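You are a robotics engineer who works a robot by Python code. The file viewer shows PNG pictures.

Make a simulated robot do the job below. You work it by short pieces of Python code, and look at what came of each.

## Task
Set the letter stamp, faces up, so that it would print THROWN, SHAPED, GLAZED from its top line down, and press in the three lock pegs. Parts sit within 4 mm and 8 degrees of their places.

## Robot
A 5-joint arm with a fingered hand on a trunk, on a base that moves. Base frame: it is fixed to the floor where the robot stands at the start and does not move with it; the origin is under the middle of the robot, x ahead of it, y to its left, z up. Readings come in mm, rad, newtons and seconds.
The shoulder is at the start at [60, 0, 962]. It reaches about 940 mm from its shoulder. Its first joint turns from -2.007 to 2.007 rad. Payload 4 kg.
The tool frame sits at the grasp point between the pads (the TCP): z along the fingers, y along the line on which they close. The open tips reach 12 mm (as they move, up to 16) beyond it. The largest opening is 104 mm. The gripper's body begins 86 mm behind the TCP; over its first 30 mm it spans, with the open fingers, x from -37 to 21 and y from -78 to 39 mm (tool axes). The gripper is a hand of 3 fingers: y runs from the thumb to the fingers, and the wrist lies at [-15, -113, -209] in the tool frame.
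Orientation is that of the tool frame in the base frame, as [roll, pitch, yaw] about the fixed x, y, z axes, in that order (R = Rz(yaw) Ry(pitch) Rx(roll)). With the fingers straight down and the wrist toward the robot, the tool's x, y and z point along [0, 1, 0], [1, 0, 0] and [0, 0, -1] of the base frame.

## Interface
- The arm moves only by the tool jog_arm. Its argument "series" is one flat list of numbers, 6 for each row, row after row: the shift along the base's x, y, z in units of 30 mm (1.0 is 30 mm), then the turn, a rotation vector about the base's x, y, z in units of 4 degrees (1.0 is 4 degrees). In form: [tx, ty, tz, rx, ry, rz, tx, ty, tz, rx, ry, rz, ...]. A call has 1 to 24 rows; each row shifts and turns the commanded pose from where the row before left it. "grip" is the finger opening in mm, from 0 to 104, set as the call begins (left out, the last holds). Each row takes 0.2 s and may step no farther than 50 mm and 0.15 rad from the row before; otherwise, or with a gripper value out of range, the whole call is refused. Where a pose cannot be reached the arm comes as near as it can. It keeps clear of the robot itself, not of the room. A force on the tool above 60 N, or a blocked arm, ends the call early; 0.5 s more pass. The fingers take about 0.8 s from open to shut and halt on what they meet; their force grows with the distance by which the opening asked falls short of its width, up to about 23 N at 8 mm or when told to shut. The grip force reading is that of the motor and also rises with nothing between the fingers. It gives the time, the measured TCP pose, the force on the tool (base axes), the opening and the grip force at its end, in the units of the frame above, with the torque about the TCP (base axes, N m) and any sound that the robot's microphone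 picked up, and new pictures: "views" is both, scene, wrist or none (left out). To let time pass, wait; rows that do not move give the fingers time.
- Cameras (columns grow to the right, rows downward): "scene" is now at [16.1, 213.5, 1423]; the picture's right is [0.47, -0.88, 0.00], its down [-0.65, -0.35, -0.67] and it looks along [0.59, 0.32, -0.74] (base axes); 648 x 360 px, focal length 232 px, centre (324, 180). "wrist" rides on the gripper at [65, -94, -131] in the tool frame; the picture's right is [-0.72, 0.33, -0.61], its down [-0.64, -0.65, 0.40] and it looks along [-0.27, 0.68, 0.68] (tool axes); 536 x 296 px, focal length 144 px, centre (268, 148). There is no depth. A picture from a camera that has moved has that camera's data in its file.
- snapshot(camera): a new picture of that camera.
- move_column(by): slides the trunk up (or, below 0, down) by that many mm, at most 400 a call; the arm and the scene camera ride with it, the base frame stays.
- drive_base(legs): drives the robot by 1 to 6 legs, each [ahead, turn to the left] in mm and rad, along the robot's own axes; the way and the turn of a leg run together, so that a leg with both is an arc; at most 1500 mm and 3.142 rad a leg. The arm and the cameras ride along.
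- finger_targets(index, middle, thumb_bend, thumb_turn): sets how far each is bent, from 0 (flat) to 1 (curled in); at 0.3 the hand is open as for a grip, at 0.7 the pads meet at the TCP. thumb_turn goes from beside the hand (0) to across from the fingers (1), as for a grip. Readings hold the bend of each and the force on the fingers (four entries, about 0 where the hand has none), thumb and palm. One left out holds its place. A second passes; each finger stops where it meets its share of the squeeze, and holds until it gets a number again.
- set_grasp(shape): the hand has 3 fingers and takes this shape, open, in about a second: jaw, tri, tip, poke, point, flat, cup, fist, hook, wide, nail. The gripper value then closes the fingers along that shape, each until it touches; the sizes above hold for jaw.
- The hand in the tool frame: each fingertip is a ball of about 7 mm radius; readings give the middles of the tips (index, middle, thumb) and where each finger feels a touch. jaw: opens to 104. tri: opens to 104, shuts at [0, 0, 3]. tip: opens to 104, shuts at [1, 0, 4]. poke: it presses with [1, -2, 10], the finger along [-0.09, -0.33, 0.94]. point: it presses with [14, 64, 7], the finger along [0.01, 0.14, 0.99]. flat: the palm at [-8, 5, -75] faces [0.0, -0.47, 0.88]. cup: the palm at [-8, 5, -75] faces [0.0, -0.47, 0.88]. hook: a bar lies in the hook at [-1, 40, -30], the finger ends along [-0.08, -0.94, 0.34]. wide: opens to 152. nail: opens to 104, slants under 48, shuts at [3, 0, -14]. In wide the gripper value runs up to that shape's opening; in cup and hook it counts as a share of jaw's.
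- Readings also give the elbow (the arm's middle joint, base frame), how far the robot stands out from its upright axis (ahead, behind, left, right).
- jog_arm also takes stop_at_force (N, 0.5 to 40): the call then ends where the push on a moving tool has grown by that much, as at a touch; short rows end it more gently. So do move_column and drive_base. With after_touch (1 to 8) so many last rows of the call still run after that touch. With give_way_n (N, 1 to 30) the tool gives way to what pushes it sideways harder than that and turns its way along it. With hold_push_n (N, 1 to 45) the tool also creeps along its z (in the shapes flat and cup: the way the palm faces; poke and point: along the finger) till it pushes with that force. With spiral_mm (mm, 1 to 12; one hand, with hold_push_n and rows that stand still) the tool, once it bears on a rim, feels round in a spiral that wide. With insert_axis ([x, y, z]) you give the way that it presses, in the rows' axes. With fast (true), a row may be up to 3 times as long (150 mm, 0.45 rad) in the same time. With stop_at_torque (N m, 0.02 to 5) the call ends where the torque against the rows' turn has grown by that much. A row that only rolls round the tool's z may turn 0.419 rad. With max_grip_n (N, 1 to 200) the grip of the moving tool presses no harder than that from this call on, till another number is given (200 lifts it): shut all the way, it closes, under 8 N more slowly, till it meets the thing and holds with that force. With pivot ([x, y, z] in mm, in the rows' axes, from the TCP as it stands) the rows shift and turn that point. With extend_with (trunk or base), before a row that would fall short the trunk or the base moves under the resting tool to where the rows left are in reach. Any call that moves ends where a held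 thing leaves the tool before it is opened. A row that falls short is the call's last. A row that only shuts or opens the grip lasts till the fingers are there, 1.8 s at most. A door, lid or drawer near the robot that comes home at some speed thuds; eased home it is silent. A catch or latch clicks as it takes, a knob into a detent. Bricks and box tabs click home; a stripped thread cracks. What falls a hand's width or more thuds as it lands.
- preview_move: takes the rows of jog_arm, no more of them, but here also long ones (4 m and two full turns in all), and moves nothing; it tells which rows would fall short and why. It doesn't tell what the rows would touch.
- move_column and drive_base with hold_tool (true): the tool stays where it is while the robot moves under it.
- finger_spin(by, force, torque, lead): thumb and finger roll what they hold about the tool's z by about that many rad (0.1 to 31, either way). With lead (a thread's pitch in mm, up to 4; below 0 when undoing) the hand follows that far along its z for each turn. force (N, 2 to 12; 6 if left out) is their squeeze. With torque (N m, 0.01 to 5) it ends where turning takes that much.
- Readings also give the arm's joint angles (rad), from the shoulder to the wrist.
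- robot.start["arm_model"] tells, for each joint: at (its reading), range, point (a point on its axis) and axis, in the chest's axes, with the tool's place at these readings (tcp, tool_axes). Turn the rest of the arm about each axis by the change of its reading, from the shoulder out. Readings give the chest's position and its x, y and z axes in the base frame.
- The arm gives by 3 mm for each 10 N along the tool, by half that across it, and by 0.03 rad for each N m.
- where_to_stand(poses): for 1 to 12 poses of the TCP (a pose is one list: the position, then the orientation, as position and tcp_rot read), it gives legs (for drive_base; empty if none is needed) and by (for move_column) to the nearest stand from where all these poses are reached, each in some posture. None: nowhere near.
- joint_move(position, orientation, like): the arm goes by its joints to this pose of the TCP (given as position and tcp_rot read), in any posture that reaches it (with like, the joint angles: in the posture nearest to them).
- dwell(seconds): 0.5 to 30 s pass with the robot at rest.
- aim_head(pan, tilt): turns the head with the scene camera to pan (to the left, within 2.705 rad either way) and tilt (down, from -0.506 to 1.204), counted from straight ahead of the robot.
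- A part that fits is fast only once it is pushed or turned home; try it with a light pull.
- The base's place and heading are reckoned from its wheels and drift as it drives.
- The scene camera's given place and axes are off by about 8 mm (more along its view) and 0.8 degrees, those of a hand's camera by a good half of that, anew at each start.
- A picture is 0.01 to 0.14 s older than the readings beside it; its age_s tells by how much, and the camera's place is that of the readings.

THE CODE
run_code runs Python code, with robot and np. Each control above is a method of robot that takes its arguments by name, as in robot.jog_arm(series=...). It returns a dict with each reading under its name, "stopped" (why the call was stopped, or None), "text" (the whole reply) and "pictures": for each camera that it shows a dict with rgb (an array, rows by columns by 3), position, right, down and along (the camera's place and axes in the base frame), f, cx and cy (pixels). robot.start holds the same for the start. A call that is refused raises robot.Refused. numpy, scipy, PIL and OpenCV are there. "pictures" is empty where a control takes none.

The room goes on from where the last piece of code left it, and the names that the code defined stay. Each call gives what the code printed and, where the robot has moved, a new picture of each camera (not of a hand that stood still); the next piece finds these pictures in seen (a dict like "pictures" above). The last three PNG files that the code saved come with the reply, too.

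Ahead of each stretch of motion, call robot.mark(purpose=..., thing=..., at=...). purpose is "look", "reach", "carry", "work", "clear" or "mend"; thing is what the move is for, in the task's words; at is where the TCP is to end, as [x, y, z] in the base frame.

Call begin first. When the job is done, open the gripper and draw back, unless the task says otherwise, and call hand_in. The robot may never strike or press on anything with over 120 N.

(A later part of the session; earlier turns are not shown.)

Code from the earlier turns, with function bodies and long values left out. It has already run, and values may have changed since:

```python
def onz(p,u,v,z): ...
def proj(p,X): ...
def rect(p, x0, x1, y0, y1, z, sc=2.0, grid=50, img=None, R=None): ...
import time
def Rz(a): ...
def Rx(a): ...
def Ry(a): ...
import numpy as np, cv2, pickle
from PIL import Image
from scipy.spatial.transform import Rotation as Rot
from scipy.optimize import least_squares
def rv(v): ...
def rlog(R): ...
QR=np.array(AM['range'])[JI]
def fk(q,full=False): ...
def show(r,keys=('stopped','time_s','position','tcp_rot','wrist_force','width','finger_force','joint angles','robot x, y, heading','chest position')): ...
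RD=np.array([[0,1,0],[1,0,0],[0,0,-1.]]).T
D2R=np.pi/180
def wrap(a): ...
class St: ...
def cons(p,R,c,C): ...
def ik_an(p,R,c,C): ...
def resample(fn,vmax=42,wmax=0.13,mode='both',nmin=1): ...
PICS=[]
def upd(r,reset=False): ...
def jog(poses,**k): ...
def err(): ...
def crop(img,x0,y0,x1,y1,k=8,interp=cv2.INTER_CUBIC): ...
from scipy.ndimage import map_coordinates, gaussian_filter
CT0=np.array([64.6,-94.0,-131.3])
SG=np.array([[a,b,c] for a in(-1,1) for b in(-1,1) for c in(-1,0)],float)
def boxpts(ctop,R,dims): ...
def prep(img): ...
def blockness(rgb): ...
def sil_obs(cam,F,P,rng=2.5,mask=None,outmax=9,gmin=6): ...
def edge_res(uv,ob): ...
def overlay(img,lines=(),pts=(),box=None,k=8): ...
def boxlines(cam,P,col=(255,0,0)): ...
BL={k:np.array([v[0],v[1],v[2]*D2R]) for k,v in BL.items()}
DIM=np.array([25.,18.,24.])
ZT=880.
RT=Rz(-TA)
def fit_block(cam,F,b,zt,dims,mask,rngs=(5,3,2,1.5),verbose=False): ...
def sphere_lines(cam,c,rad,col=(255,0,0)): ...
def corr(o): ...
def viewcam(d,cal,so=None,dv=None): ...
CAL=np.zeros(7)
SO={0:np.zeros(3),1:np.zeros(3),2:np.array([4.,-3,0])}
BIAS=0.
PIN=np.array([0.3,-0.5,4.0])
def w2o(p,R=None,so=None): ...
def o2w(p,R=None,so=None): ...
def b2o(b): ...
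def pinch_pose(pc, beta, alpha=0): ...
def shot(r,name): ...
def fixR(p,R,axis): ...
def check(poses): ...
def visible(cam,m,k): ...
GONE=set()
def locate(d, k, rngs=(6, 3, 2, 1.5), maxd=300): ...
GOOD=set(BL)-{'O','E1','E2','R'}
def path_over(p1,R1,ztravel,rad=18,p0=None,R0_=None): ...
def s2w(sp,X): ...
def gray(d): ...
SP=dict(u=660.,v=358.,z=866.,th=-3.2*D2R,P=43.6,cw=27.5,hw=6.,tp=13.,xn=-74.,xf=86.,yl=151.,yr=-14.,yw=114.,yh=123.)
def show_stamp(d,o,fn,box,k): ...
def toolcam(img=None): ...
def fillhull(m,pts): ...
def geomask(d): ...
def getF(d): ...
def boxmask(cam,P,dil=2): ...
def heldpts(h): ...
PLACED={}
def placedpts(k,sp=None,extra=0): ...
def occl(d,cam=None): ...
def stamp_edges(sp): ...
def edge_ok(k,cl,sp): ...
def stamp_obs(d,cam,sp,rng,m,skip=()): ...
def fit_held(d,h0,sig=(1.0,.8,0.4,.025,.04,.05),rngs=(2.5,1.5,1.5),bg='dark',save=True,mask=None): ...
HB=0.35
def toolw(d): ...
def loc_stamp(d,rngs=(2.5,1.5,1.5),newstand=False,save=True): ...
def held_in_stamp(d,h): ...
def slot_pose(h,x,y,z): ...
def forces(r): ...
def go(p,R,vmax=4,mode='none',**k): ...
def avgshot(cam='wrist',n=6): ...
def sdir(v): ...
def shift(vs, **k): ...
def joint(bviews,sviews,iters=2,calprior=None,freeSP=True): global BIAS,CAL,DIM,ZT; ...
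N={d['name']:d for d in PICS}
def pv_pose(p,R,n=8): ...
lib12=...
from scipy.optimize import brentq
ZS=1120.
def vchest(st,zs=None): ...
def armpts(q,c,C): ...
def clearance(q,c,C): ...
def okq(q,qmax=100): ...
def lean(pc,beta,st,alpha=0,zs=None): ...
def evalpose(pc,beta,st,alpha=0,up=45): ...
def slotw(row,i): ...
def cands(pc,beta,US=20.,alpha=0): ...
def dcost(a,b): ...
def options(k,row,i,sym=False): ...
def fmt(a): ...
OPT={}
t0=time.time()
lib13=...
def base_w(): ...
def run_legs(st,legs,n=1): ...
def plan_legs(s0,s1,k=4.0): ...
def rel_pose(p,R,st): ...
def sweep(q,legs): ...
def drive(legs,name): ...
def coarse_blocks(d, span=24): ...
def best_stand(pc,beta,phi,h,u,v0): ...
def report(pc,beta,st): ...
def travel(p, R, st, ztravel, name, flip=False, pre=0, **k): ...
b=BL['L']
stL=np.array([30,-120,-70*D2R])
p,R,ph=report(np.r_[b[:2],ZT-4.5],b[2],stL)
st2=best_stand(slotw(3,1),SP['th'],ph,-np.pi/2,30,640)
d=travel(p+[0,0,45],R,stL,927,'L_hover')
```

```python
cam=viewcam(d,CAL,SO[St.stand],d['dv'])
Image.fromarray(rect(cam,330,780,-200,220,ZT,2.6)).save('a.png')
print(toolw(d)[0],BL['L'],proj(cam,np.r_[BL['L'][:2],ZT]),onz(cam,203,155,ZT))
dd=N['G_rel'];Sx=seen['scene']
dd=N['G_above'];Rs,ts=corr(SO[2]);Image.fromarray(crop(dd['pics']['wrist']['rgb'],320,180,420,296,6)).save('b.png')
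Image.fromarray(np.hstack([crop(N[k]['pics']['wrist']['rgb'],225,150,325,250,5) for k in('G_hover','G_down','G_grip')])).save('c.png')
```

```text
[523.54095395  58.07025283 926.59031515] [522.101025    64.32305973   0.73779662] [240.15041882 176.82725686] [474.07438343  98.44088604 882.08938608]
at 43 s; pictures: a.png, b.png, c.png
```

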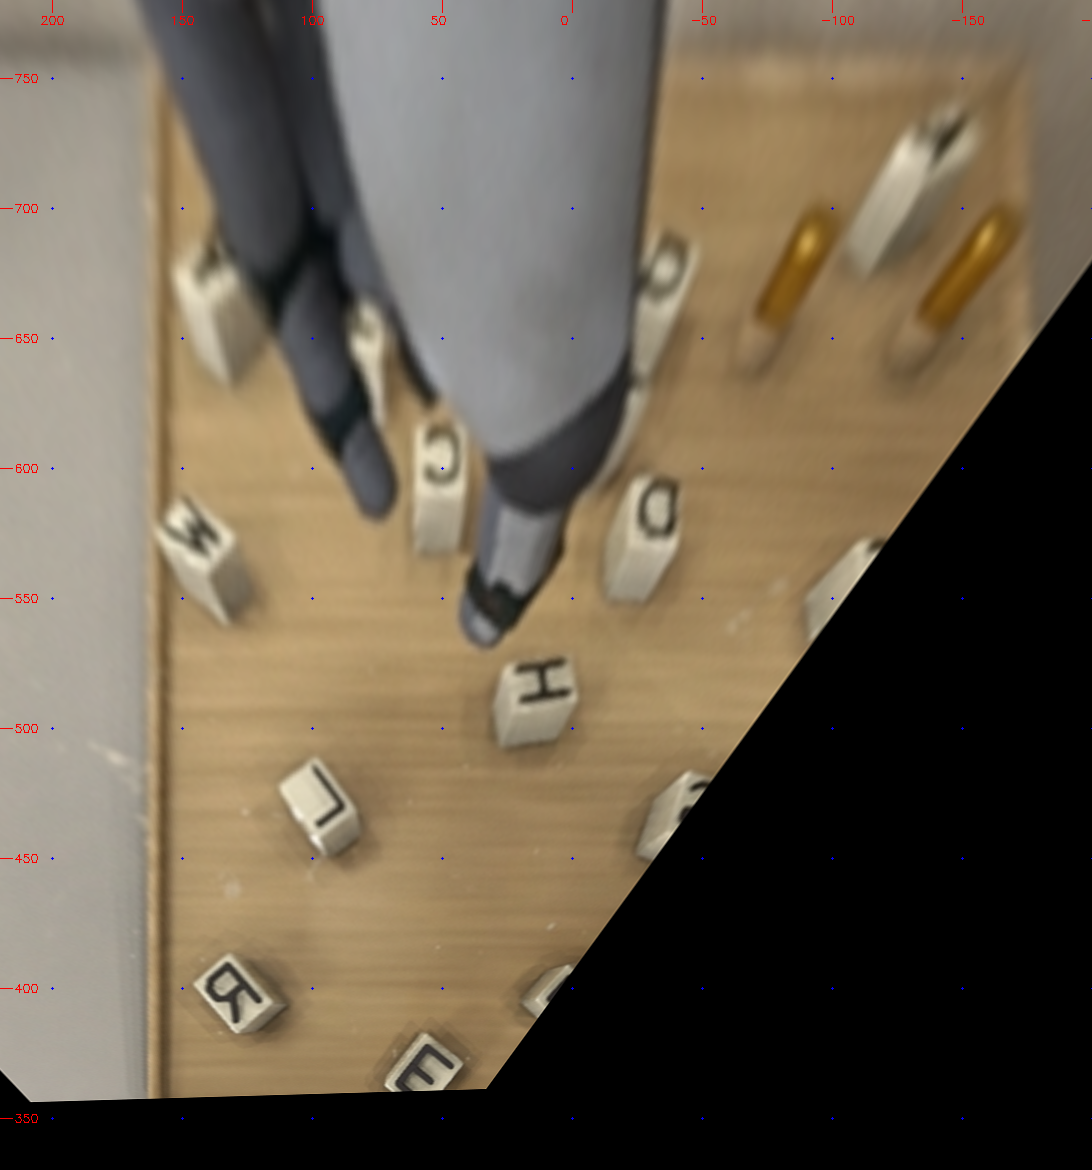

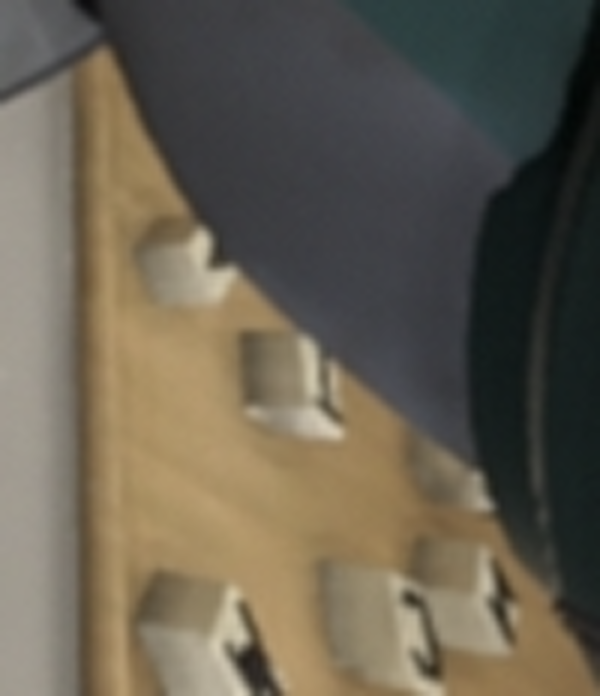

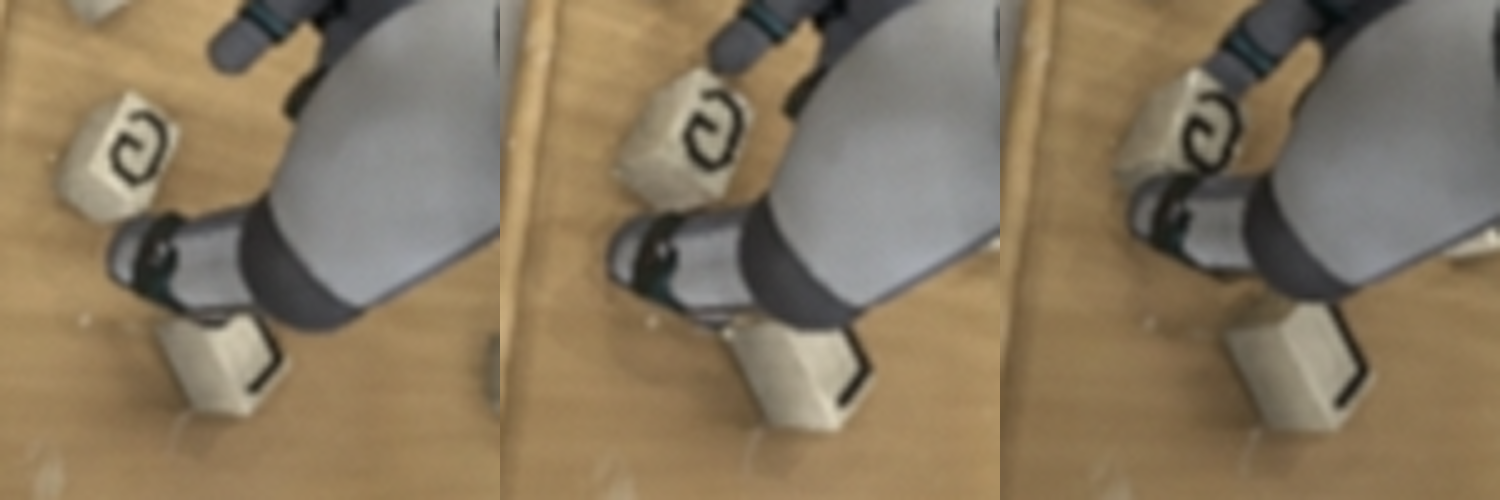

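```python
F,m=getF(d)
for k,g0 in(('L',(474,98,36)),('R',(401,130,45)),('E2',(365,57,145))):
    b,ob,e=fit_block(cam,F,np.array([g0[0],g0[1],g0[2]*D2R]),ZT,DIM,m,rngs=(5,3,2,1.5));print(k,b[:2].round(1),round(b[2]/D2R,1),len(ob),round(e,2));BL[k]=b
GOOD|={'R'}
bL=locate(d,'L');print(base_w()/[1,1,D2R])
p,R,ph=report(np.r_[bL[:2],ZT-4.5],bL[2],base_w())
```

```text
L [473.  98.] 35.6 73 0.18
R [398.1 130.3] 40.7 99 0.27
E2 [366.8  56.9] 141.8 150 0.19
stand offset [ 4.5832 -5.4362 -0.0017] dz -1.24 rms 0.26 ['C', 'D2', 'H1', 'R', 'L', 'W']
L fit [473.1  98.1] 35.4 n 73 rms 0.2 map [473.  98.] 35.6
[  29.11039866 -118.27515593  -70.84578599]
stand [  29.1 -118.3  -70.8] lean -3.1 q [-1.78  0.17  2.09  0.23 -0.09] clear 240
at 43 s; pictures: loc.png
```

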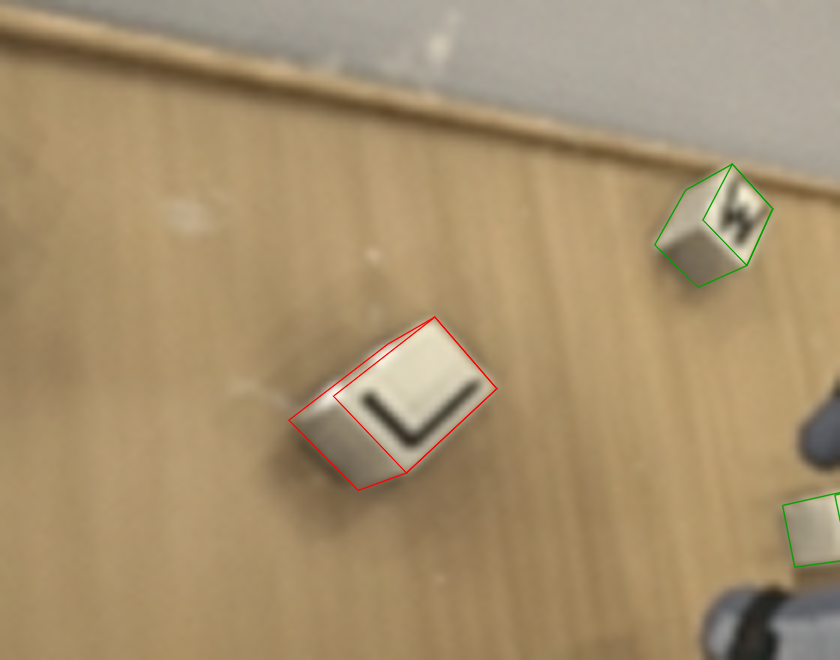

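```python
lib14=r'''
PIN=np.array([0.5,-1.5,3.5]);DEPTH=4.5
def setoff(d): St.off=St.p-w2o(toolw(d)[0])
def path_down(p1,R1,vert=22.):
    # curve that ends going straight down
    p0=St.p.copy();R0_=St.R.copy();w=rlog(R1@R0_.T);h=p0[2]-p1[2];vert=min(vert,max(h-4,1.))
    M=p1+[0,0,vert];Cn=p1+[0,0,vert+.65*(h-vert)]
    pts=np.array([(1-t)**2*p0+2*t*(1-t)*Cn+t*t*M for t in np.linspace(0,1,20)]+[p1])
    L=np.r_[0,np.cumsum(np.linalg.norm(np.diff(pts,axis=0),axis=1)+1e-9)]
    def fn(t):
        p=np.array([np.interp(t*L[-1],L,pts[:,i]) for i in range(3)]);s_=min(1,t*L[-1]/L[-2]);s_=1-(1-s_)**2
        return p,fixR(p,rv(w*s_)@R0_,np.array([0,0,1.]))
    return fn
def block_in_tool(d,b,zt=None):
    p,R=toolw(d);Rb=R.T@Rz(b[2]);top=R.T@(np.r_[b[:2],ZT if zt is None else zt]-p)
    return top,Rb
def see_block(d,b,zt=None,fn='loc.png',rngs=(3,2,1.5)):
    zt=ZT if zt is None else zt
    cam=viewcam(d,CAL,SO[d['stand']],d['dv']);F,m=getF(d)
    b2,ob,e=fit_block(cam,F,b,zt,DIM,m,rngs=rngs)
    if b2 is None: print('no fit');b2=b
    ct=toolcam();tips=np.array(d['r']['fingertips'])
    Image.fromarray(overlay(d['pics']['wrist']['rgb'],boxlines(cam,boxpts(np.r_[b2[:2],zt],Rz(b2[2]),DIM))+sphere_lines(ct,tips[0],7,(0,255,0))+sphere_lines(ct,tips[2],7,(0,255,0)),ob[:,2:4],(220,135,310,225),7)).save(fn)
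    return b2,len(ob),e
def descend(k,b,flip=0,alpha=0,grip=44,zt=None,dbeta=0):
    zt=ZT if zt is None else zt
    d=PICS[-1];setoff(d)
    p,R,ph=pinch_pose(w2o(np.r_[b[:2],zt-DEPTH])+St.off,b2o(b[2])+flip*np.pi+dbeta,alpha)
    poses=resample(path_down(p,R),vmax=24);assert check(poses)
    r=jog(poses,grip=grip,views='wrist');assert r['stopped'] is None;err()
    dz=d['dv'][2];d=shot(r,k+'_down');d['dv'][2]=.5*dz
    return d
def grasp_error(d,k,b,zt=None,alone=False):
    zt=ZT if zt is None else zt
    if not alone:
        b2=locate(d,k,rngs=(3,2,1.5),maxd=260);b=b if b2 is None else b2
    b,n,e=see_block(d,b,zt);p,R=toolw(d)
    e3=np.r_[b[:2],zt-DEPTH]-(p+R@PIN);y=R[:,1]
    print('pinch error (along, across, up)',(Rz(-np.arctan2(y[1],y[0]))@e3).round(2),'yaw',round(wrap(2*(b[2]-np.arctan2(y[1],y[0])))/2/D2R,1),'n',n,'rms',round(e,2))
    return b,e3
def close_on(k,b,e3,force=8,zt=None,gain=1.0):
    e=RT.T@e3*gain;p=St.p+e;poses=[(p,fixR(p,St.R,St.R[:,1]))]
    if np.linalg.norm(e)<0.9: poses=[(St.p.copy(),St.R.copy())]
    dz=PICS[-1]['dv'][2]
    r=jog(poses,grip=0,max_grip_n=force,views='wrist');d=shot(r,k+'_grip');d['dv'][2]=.5*dz
    print('width',r['width'],'forces',r['finger forces'],'touch',r.get('touch'),'F',r['wrist_force'])
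    return d
def hold_from(d,b,zt=None):
    b,n,e=see_block(d,b,zt,'grip.png');top,Rb=block_in_tool(d,b,zt)
    print('top in tool',top.round(2),'n',n,'rms',round(e,2),'axes',(Rot.from_matrix(RD.T@Rb.T@np.eye(3)).as_rotvec()*0+Rb[:,0]).round(3))
    return (top+Rb@[0,0,-DIM[2]],Rb)
'''
open('lib14.py','w').write(lib14);exec(lib14)
robot.mark(purpose='reach',thing='letter L',at=w2o(np.r_[bL[:2],ZT-1]).round().tolist())
d=descend('L',bL)
b,e3=grasp_error(d,'L',bL)
```

```text
read-cmd [-0.3  0.2 -0.7] [-0.0019  0.0019 -0.0021] fk-cmd [-0.2  0.6 -0. ] [ 0.0007  0.0015 -0.0019]
stand offset [ 4.2348 -6.4385 -0.0004] dz -0.58 rms 0.28 ['H1', 'R', 'L']
L fit [473.3  97.6] 36.8 n 48 rms 0.27 map [473.  98.] 35.6
pinch error (along, across, up) [ 0.41 -0.13 -0.58] yaw 1.5 n 48 rms 0.28
at 45 s; pictures: scene, wrist, loc.png
```

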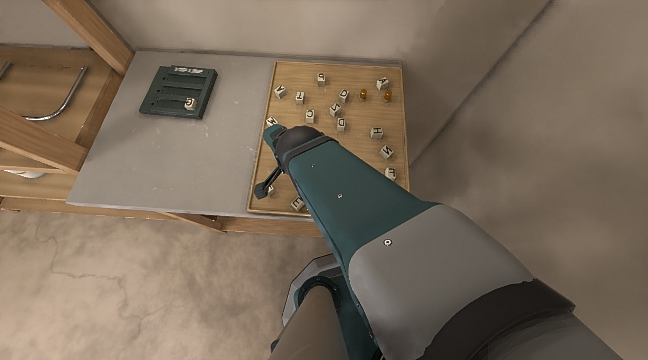

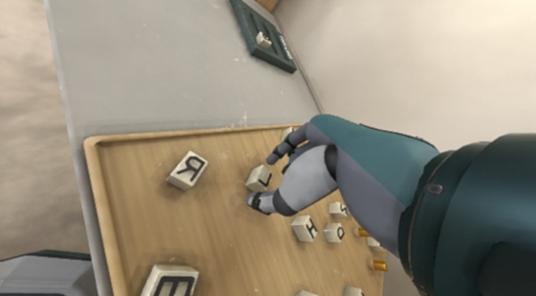

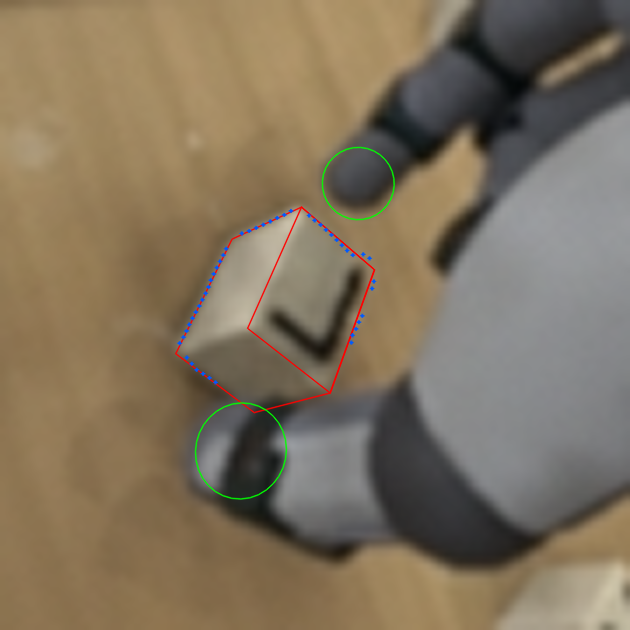

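```python
d=close_on('L',b,e3)
H=hold_from(d,b);print(H)
def place_stand(H,row,i,h=-np.pi/2,u=30,v0=450,g0=0.):
    pos=s2w(SP,[(2-row)*SP['P'],9.5+19*i,0]);R=Rz(SP['th'])@Rx(g0)@H[1].T;p=pos-R@H[0]
    v=brentq(lambda v:cons(p,R,*vchest((u,v,h),St.c[2])),-250,1100);st=np.array([u,v,h]);c,C=vchest(st,St.c[2]);q=ik_an(p,R,c,C)
    print('stand',(st/[1,1,D2R]).round(1),'q',None if q is None else q.round(2),'clear',None if q is None else round(clearance(q,c,C)))
    return p,R,st
p,R,st=place_stand(H,3,1,g0=-1*D2R)
```

```text
width 24.4 forces [7.4, 0.0, 0.0, 0.1, 7.2, 0.0] touch [[1.0, 14.0, 3.7], None, [1.4, -11.8, 2.9]] F [0.6, 0.9, 0.5]
top in tool [ 0.26  0.18 -0.25] n 30 rms 0.4 axes [ 0.014  1.    -0.003]
(array([ 1.37271203,  0.22457219, 20.94076256]), array([[ 0.01397856,  0.99851517, -0.05265025],
       [ 0.99989816, -0.01411063, -0.00213757],
       [-0.00287732, -0.05261501, -0.99861073]]))
stand [ 30.  532.5 -90. ] q [-1.41  0.38  1.77  0.34 -0.12] clear 120
at 46 s; pictures: scene, wrist, grip.png
```

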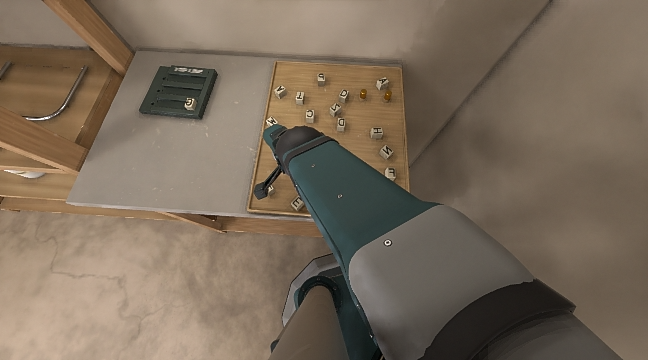

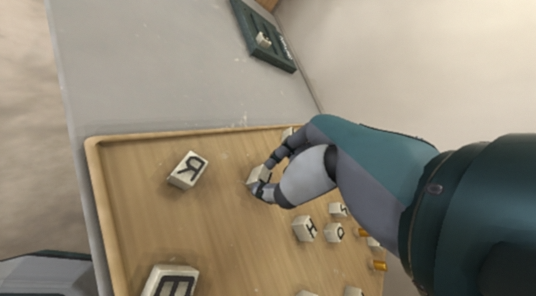

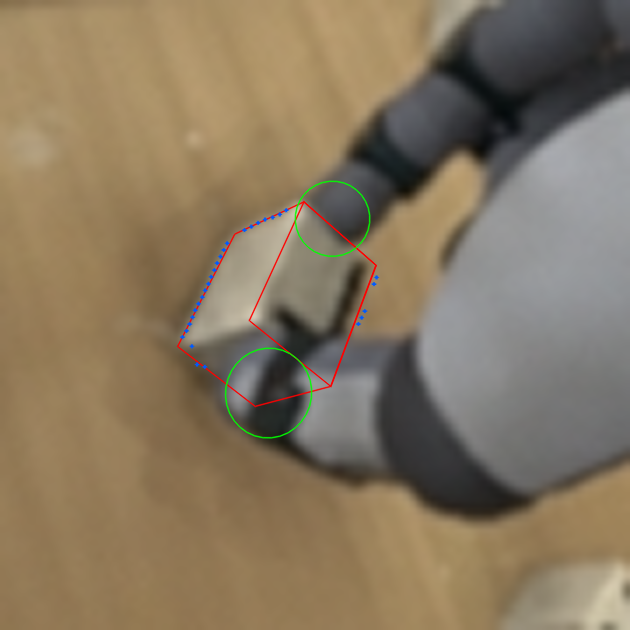

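```python
lib15=r'''
def coarse_stamp(d,span=24):
    g=d['pics']['wrist']['rgb'].astype(float);dark=(g[...,1]-g[...,0]);dark=gaussian_filter(dark,1.0)
    cam=viewcam(d,CAL,SO[d['stand']]);m=occl(d,cam);dark[m]=np.nan
    xs=np.linspace(SP['xn'],SP['xf'],20);ys=np.linspace(SP['yr'],SP['yl'],20)
    def ring(e):
        return np.array([[x,SP['yl']+e,0] for x in xs]+[[x,SP['yr']-e,3] for x in xs]+[[SP['xf']+e,y,4] for y in ys]+[[SP['xn']-e,y,-4] for y in ys])
    Pin=s2w(SP,ring(-5));Pout=s2w(SP,ring(5));best=(-1e9,0,0)
    def val(P):
        uv=proj(cam,P);ok=(uv[:,0]>0)&(uv[:,0]<535)&(uv[:,1]>0)&(uv[:,1]<295);v=np.full(len(P),np.nan);v[ok]=dark[uv[ok,1].astype(int),uv[ok,0].astype(int)];return v
    for a in np.arange(-span,span+1,1.5):
        for b in np.arange(-span,span+1,1.5):
            v=np.nanmean(np.clip(val(Pin+[a,b,0])-val(Pout+[a,b,0]),-12,12))-.002*np.hypot(a,b)
            if v>best[0]: best=(v,a,b)
    SO[d['stand']]=SO[d['stand']]-[best[1],best[2],0];print('coarse',np.round(best,1))
def arrive(d,H):
    d['held']=H;d['placed']=list(PLACED);coarse_stamp(d);loc_stamp(d,rngs=(5,3.5,2.5,1.5,1.5))
    print('touch',d['r'].get('touch'),'width',d['r']['width']);print('held at',*[x.round(1) for x in held_in_stamp(d,H)])
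'''
open('lib15.py','w').write(lib15);exec(lib15)
GONE.add('L')
robot.mark(purpose='carry',thing='letter L',at=w2o(p).round().tolist())
d=travel(p+[0,4,38],R,st,927,'L_above')
arrive(d,H)
H1=fit_held(d,H)
```

```text
legs [[-76.998, -0.359], [-516.754, 0.0], [-60.0, 0.024]] sweep [ 115.   17.   30. -112.]
base [ 32.6 527.2 -89.9] t 53.9
coarse [ 9.1 -1.5 -4.5]
offset [ 2.6635 -2.8    -0.0057] was [ 5.7348 -1.9385 -0.0004] dz -0.64 rms 0.28 edges 11 holes 3
touch [[-0.7, 14.3, 3.8], None, [1.5, -12.1, 3.0]] width 22.0
held at [-40.8  30.5  36.6] [-1.1 -0.3  0.1]
held shift [ 0.07 -0.71  0.24] turn deg [-0.   0.1  1.6] bias 0.17 sd [0.33 0.33 0.37] [1.3 1.4 1.1] n 38 rms 0.19 bottom [ 1.46 -0.46 21.18]
at 54 s; pictures: scene, wrist, stamp.png, held.png
```

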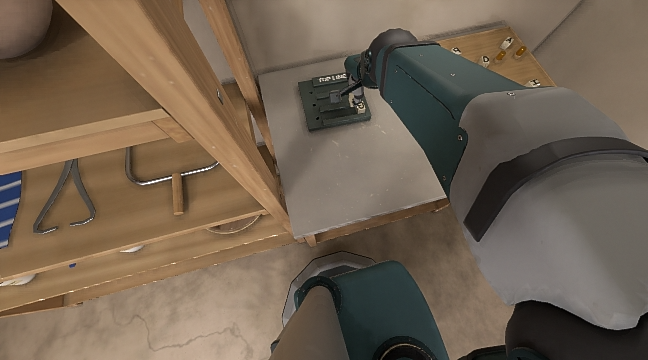

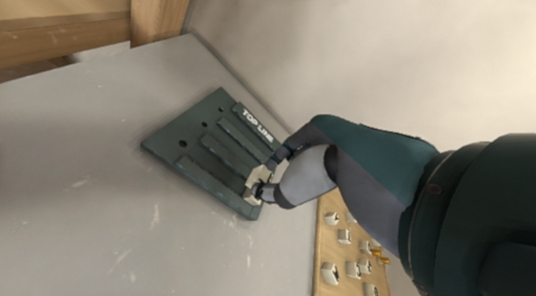

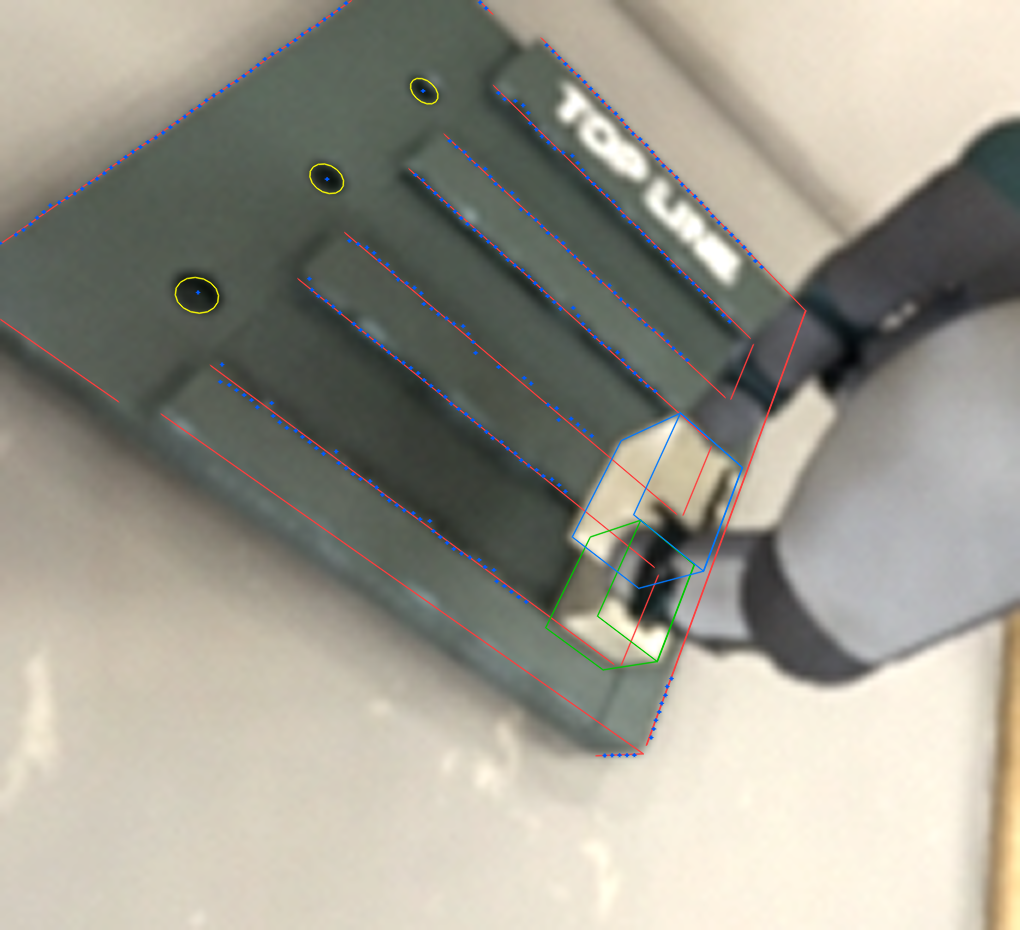

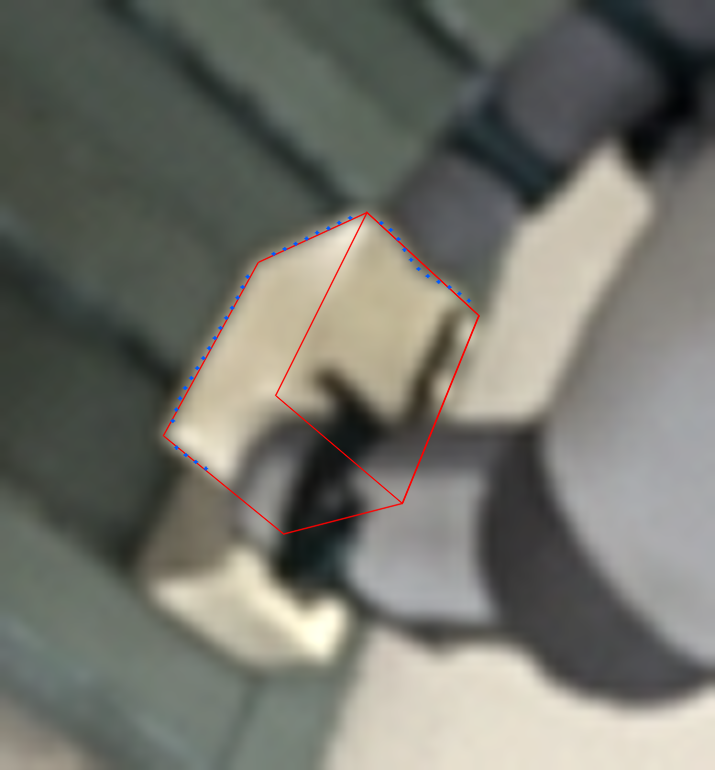

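```python
lib16=r'''
def touch_y(ds):
    v=[(d['r']['touch'][0][1]+d['r']['touch'][2][1])/2 for d in ds if d['r'].get('touch') and d['r']['touch'][0] and d['r']['touch'][2]]
    return (np.mean(v),np.hypot(.2,.45/np.sqrt(len(v)))) if v else None
def fit_held(d,h0,sig=(1.0,1.2,0.55,.025,.04,.04),rngs=(2.5,1.5,1.5),bg='dark',save=True,mask=None,ty=None):
    rgb=d['pics']['wrist']['rgb'].astype(float);ct=toolcam()
    F=prep(rgb[...,0]) if bg=='dark' else prep(blockness(rgb))
    tips=np.array(d['r']['fingertips']);circ=lambda c,r:np.array([l[0] for l in sphere_lines(ct,c,r)])
    m=np.zeros((296,536),np.uint8)
    fillhull(m,np.r_[circ(tips[2],9.0),[(273,183),(273,208),(285,218),(298,215)]])
    cv2.fillPoly(m,[np.array([(273,190),(279,172),(290,155),(330,150),(330,220),(274,208)])],1)
    fillhull(m,np.r_[circ(tips[0],7.5),[(283,136),(297,126),(303,150),(288,155)]])
    m=m>0
    if mask is not None: m|=mask
    cen=h0[0]+h0[1]@[0,0,DIM[2]-4.5];x=np.zeros(7);b0=(HB if bg=='dark' else BIAS)
    mk=lambda x:(cen+x[:3]+rv(x[3:6])@(h0[0]-cen),rv(x[3:6])@h0[1])
    for rng in rngs:
        ob=sil_obs(ct,F,heldpts(mk(x)),rng,m,outmax=(100 if bg=='dark' else 9),gmin=(10 if bg=='dark' else 5))
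        def f(x):
            e=edge_res(proj(ct,heldpts(mk(x))),ob)-b0-x[6] if len(ob) else np.zeros(0)
            return np.r_[np.sign(e)*np.sqrt(2*0.09*(np.sqrt(1+e*e/0.09)-1))/0.45,x/np.r_[sig,.15],(cen[1]+x[1]-ty[0])/ty[1] if ty else 0]
        o=least_squares(f,x,x_scale=[1,1,1,.05,.05,.05,.3]);x=o.x
    h=mk(x);sd=np.sqrt(np.diag(np.linalg.inv(o.jac.T@o.jac)))
    print('held shift',x[:3].round(2),'turn deg',(x[3:6]/D2R).round(1),'bias',round(x[6]+b0,2),'n',len(ob),'rms',round(np.sqrt(np.mean(o.fun[:-8]**2))*.45,2),'bottom',h[0].round(2),'touch y',np.round(ty,2) if ty else None)
    if save: Image.fromarray(overlay(np.clip(rgb*1.3,0,255).astype(np.uint8),boxlines(ct,heldpts(h)),ob[:,2:4],(230,145,295,215),9)).save('held.png')
    return h
HB=0.3
def rowx(row): return (2-row)*SP['P']
def free_y(row):
    ys=[v[1] for v in PLACED.values() if abs(v[0]-rowx(row))<10]
    return max(ys)+DIM[1]/2 if ys else 0.
def pre_insert(k,H,row,gap=3.,z=None):
    y=free_y(row)+DIM[1]/2+gap;z=SP['hw']+3.5 if z is None else z
    p,R,g=slot_pose(H,rowx(row),y,z)
    if g>0 and free_y(row)>0: p,R,g=slot_pose(H,rowx(row),y+21*g,z)
    poses=resample(path_down(p,R,vert=14),vmax=16);assert check(poses)
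    r=jog(poses,views='wrist');assert r['stopped'] is None;err()
    d=shot(r,k+'_pre');d['held']=H;loc_stamp(d);print('held at',*[x.round(1) for x in held_in_stamp(d,H)],'aim',round(rowx(row),1),round(y,1),'F',forces(r),r.get('touch'))
    return d
'''
open('lib16.py','w').write(lib16);exec(lib16)
H0=H;H=fit_held(d,H0,ty=touch_y(PICS[-2:]))
d=pre_insert('L',H,3)
H=fit_held(d,H0,ty=touch_y(PICS[-3:]));print(held_in_stamp(d,H))
```

```text
held shift [-0.42  0.29  0.78] turn deg [1.1 0.4 2. ] bias 0.29 n 28 rms 0.12 bottom [ 1.08  0.22 21.72] touch y [1.1  0.38]
read-cmd [-0.3 -0.9 -1.1] [ 0.0034  0.0014 -0.0004] fk-cmd [-0.   0.4 -0.6] [ 0.0011 -0.002   0.0002]
offset [ 2.3152 -3.041  -0.0052] was [ 2.6635 -2.8    -0.0057] dz 0.46 rms 0.33 edges 12 holes 3
held at [-44.7  31.2  11.2] [-1.9 -0.1  0. ] aim -43.8 31.4 F [-0.82 -0.25  0.1 ] [[-0.3, 14.7, 3.9], None, [0.4, -12.2, 3.3]]
held shift [-0.98  0.38  0.79] turn deg [1.4 2.4 2.3] bias 0.41 n 37 rms 0.18 bottom [ 1.08  0.25 21.67] touch y [1.15 0.33]
(array([-44.64288773,  31.16514131,  11.20835548]), array([ 0.00252455,  0.11921493, -0.28033862]))
at 55 s; pictures: scene, wrist, stamp.png, held.png
```

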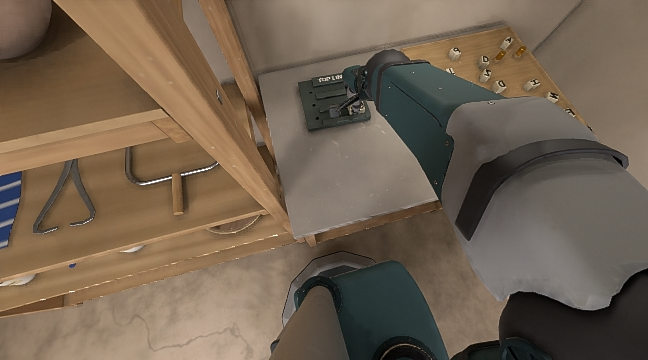

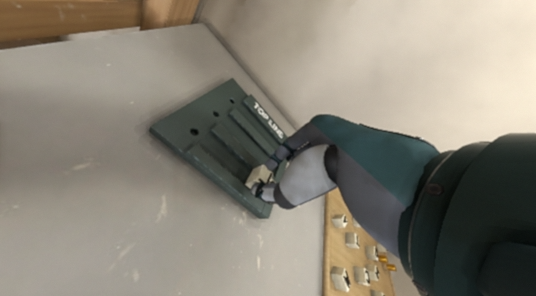

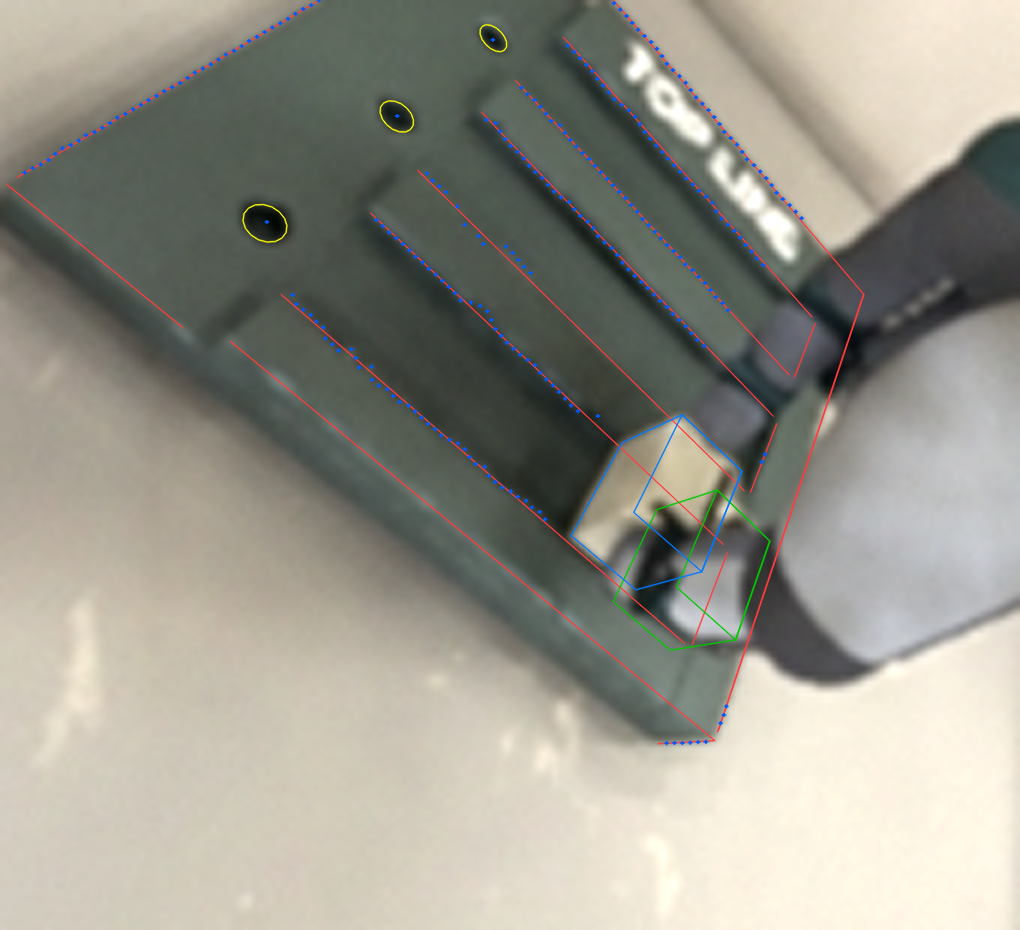

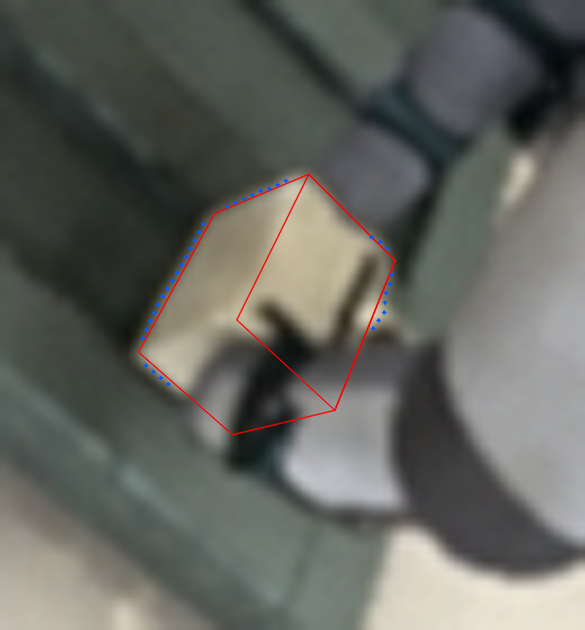

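```python
lib17=r'''
def insert(k,H,row,zend=1.2,over=1.3,dx=0.,force=2.5):
    d=PICS[-1];x,e=held_in_stamp(d,H);y1=free_y(row)+DIM[1]/2;g=slot_pose(H,rowx(row),y1,0)[2]
    if free_y(row)>0: y1+=21*max(g,0)
    y0=max(x[1],y1+2.2);X=rowx(row)+dx
    n=int(np.ceil((x[2]-1.5-zend)/3.2))
    way=[(X,y0,x[2]-1.5)]+[(X,y0,z) for z in np.linspace(x[2]-1.5,zend,n+1)[1:]]
    way+=[(X,y,zend) for y in np.linspace(y0,y1-over,4)[1:]]
    r=jog([slot_pose(H,*w)[:2] for w in way],stop_at_force=force,views='wrist')
    d=shot(r,k+'_in');d['held']=H;loc_stamp(d);x,e=held_in_stamp(d,H)
    print('rows',len(way),'held at',x.round(1),e.round(1),'aim',round(X,1),round(y1,1),'F',forces(r),r['finger forces'],r.get('touch'))
    return d,x
def fit_placed(d,ks=None,fn='placed.png',show=True):
    # outline fit of the set letters against the dark stamp
    cam=viewcam(d,CAL,SO[d['stand']],d['dv']);rgb=d['pics']['wrist']['rgb'];F=prep(rgb[...,0].astype(float));L=[];pts=[];out={}
    for k in (ks or list(PLACED)):
        m=geomask(d).copy()
        if d.get('held') is not None: m|=boxmask(toolcam(),heldpts(d['held']),2)
        for j in PLACED:
            if j!=k: m|=boxmask(cam,placedpts(j,extra=1),1)
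        x=PLACED[k].copy();mk=lambda x:boxpts(s2w(SP,[x[0],x[1],DIM[2]]),Rz(SP['th']+x[2]),DIM)
        for rng in(2.5,1.5):
            ob=sil_obs(cam,F,mk(x),rng,m,outmax=100,gmin=10)
            if len(ob): ob=ob[~((SG[ob[:,0].astype(int),2]<0)&(SG[ob[:,1].astype(int),2]<0)&(SG[ob[:,0].astype(int),0]==SG[ob[:,1].astype(int),0]))]
            if len(ob)<5: break
            x=least_squares(lambda z:np.r_[edge_res(proj(cam,mk(z)),ob)-HB,(z-PLACED[k])*[.3,.15,15]],x,loss='soft_l1',f_scale=.3,x_scale=[1,1,.05]).x
        out[k]=x;pts+=list(ob[:,2:4]);print(k,'at',x[:2].round(1),round(x[2]/D2R,1),'n',len(ob),'was',PLACED[k][:2].round(1))
    for k in PLACED: L+=boxlines(cam,placedpts(k),(0,200,0))
    uv=np.concatenate([proj(cam,placedpts(k)) for k in (ks or list(PLACED))]);c=uv.mean(0)
    if show: Image.fromarray(overlay(np.clip(rgb*1.3,0,255).astype(np.uint8),L,pts,(c[0]-55,c[1]-48,c[0]+55,c[1]+48),8)).save(fn)
    return out
def release(k,row,x,grip=31):
    y=free_y(row)+DIM[1]/2
    robot.mark(purpose='clear',thing='letter '+k[0],at=(St.p+[0,0,32]).round().tolist())
    p=St.p.copy();poses=[(p,St.R)]*2+[(p+[0,0,z],St.R) for z in(5,16,32)]
    r=jog(poses,grip=grip,views='wrist');show(r,('stopped','time_s','width','wrist_force'))
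    PLACED[k]=np.array([rowx(row),y,0.]);d=shot(r,k+'_rel');loc_stamp(d,save=False);fit_placed(d,[k]);return d
'''
open('lib17.py','w').write(lib17);exec(lib17)
DEPTH=5.3
d,x=insert('L',H,3)
```

```text
offset [ 2.2456 -2.9092 -0.0064] was [ 2.3152 -3.041  -0.0052] dz -0.16 rms 0.29 edges 11 holes 3
rows 7 held at [-43.1  28.    2. ] [-0.4 -0.  -0.1] aim -43.8 28.4 F [ 1.61 -0.23 -0.6 ] [8.3, 0.0, 0.0, 0.0, 6.5, 0.0] [[0.6, 13.6, 4.7], None, [0.7, -11.9, 3.4]]
at 57 s; pictures: scene, wrist, stamp.png
```

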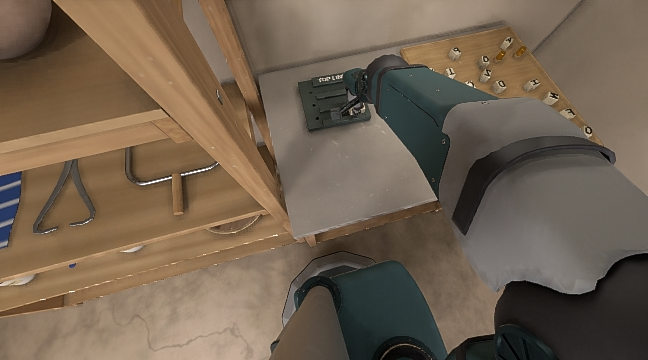

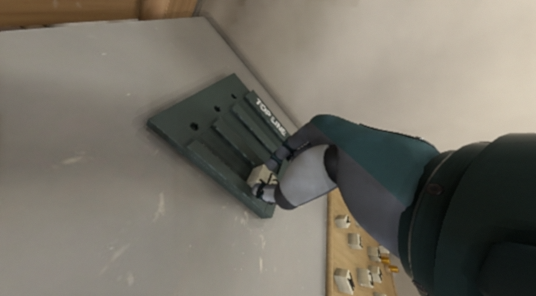

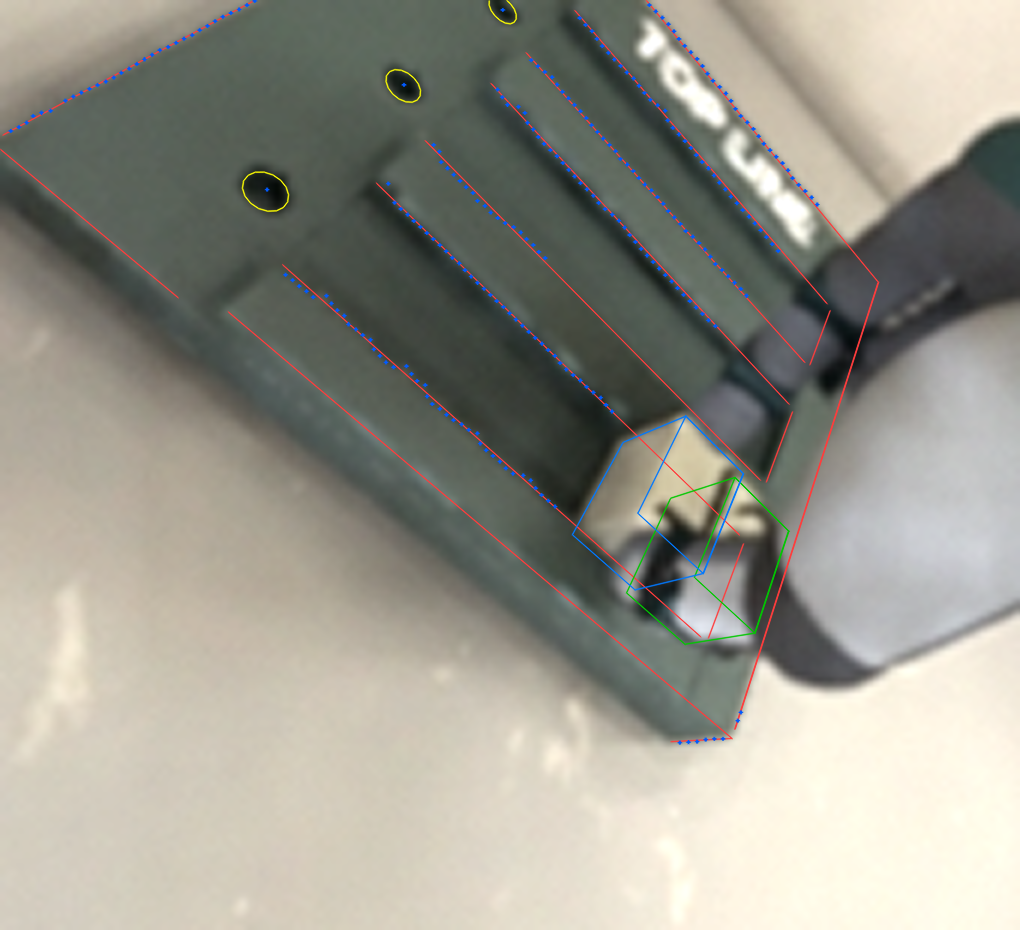

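```python
d=release('L',3,x)
```

```text
{'stopped': None, 'time_s': 58.7, 'width': 29.7, 'wrist_force': [0.6, -0.2, 0.8]}
offset [ 1.6514 -2.5167 -0.0056] was [ 2.2456 -2.9092 -0.0064] dz -0.25 rms 0.27 edges 12 holes 3
L at [-43.3  28.2] -0.2 n 28 was [-43.8  28.4]
at 59 s; pictures: scene, wrist, placed.png
```

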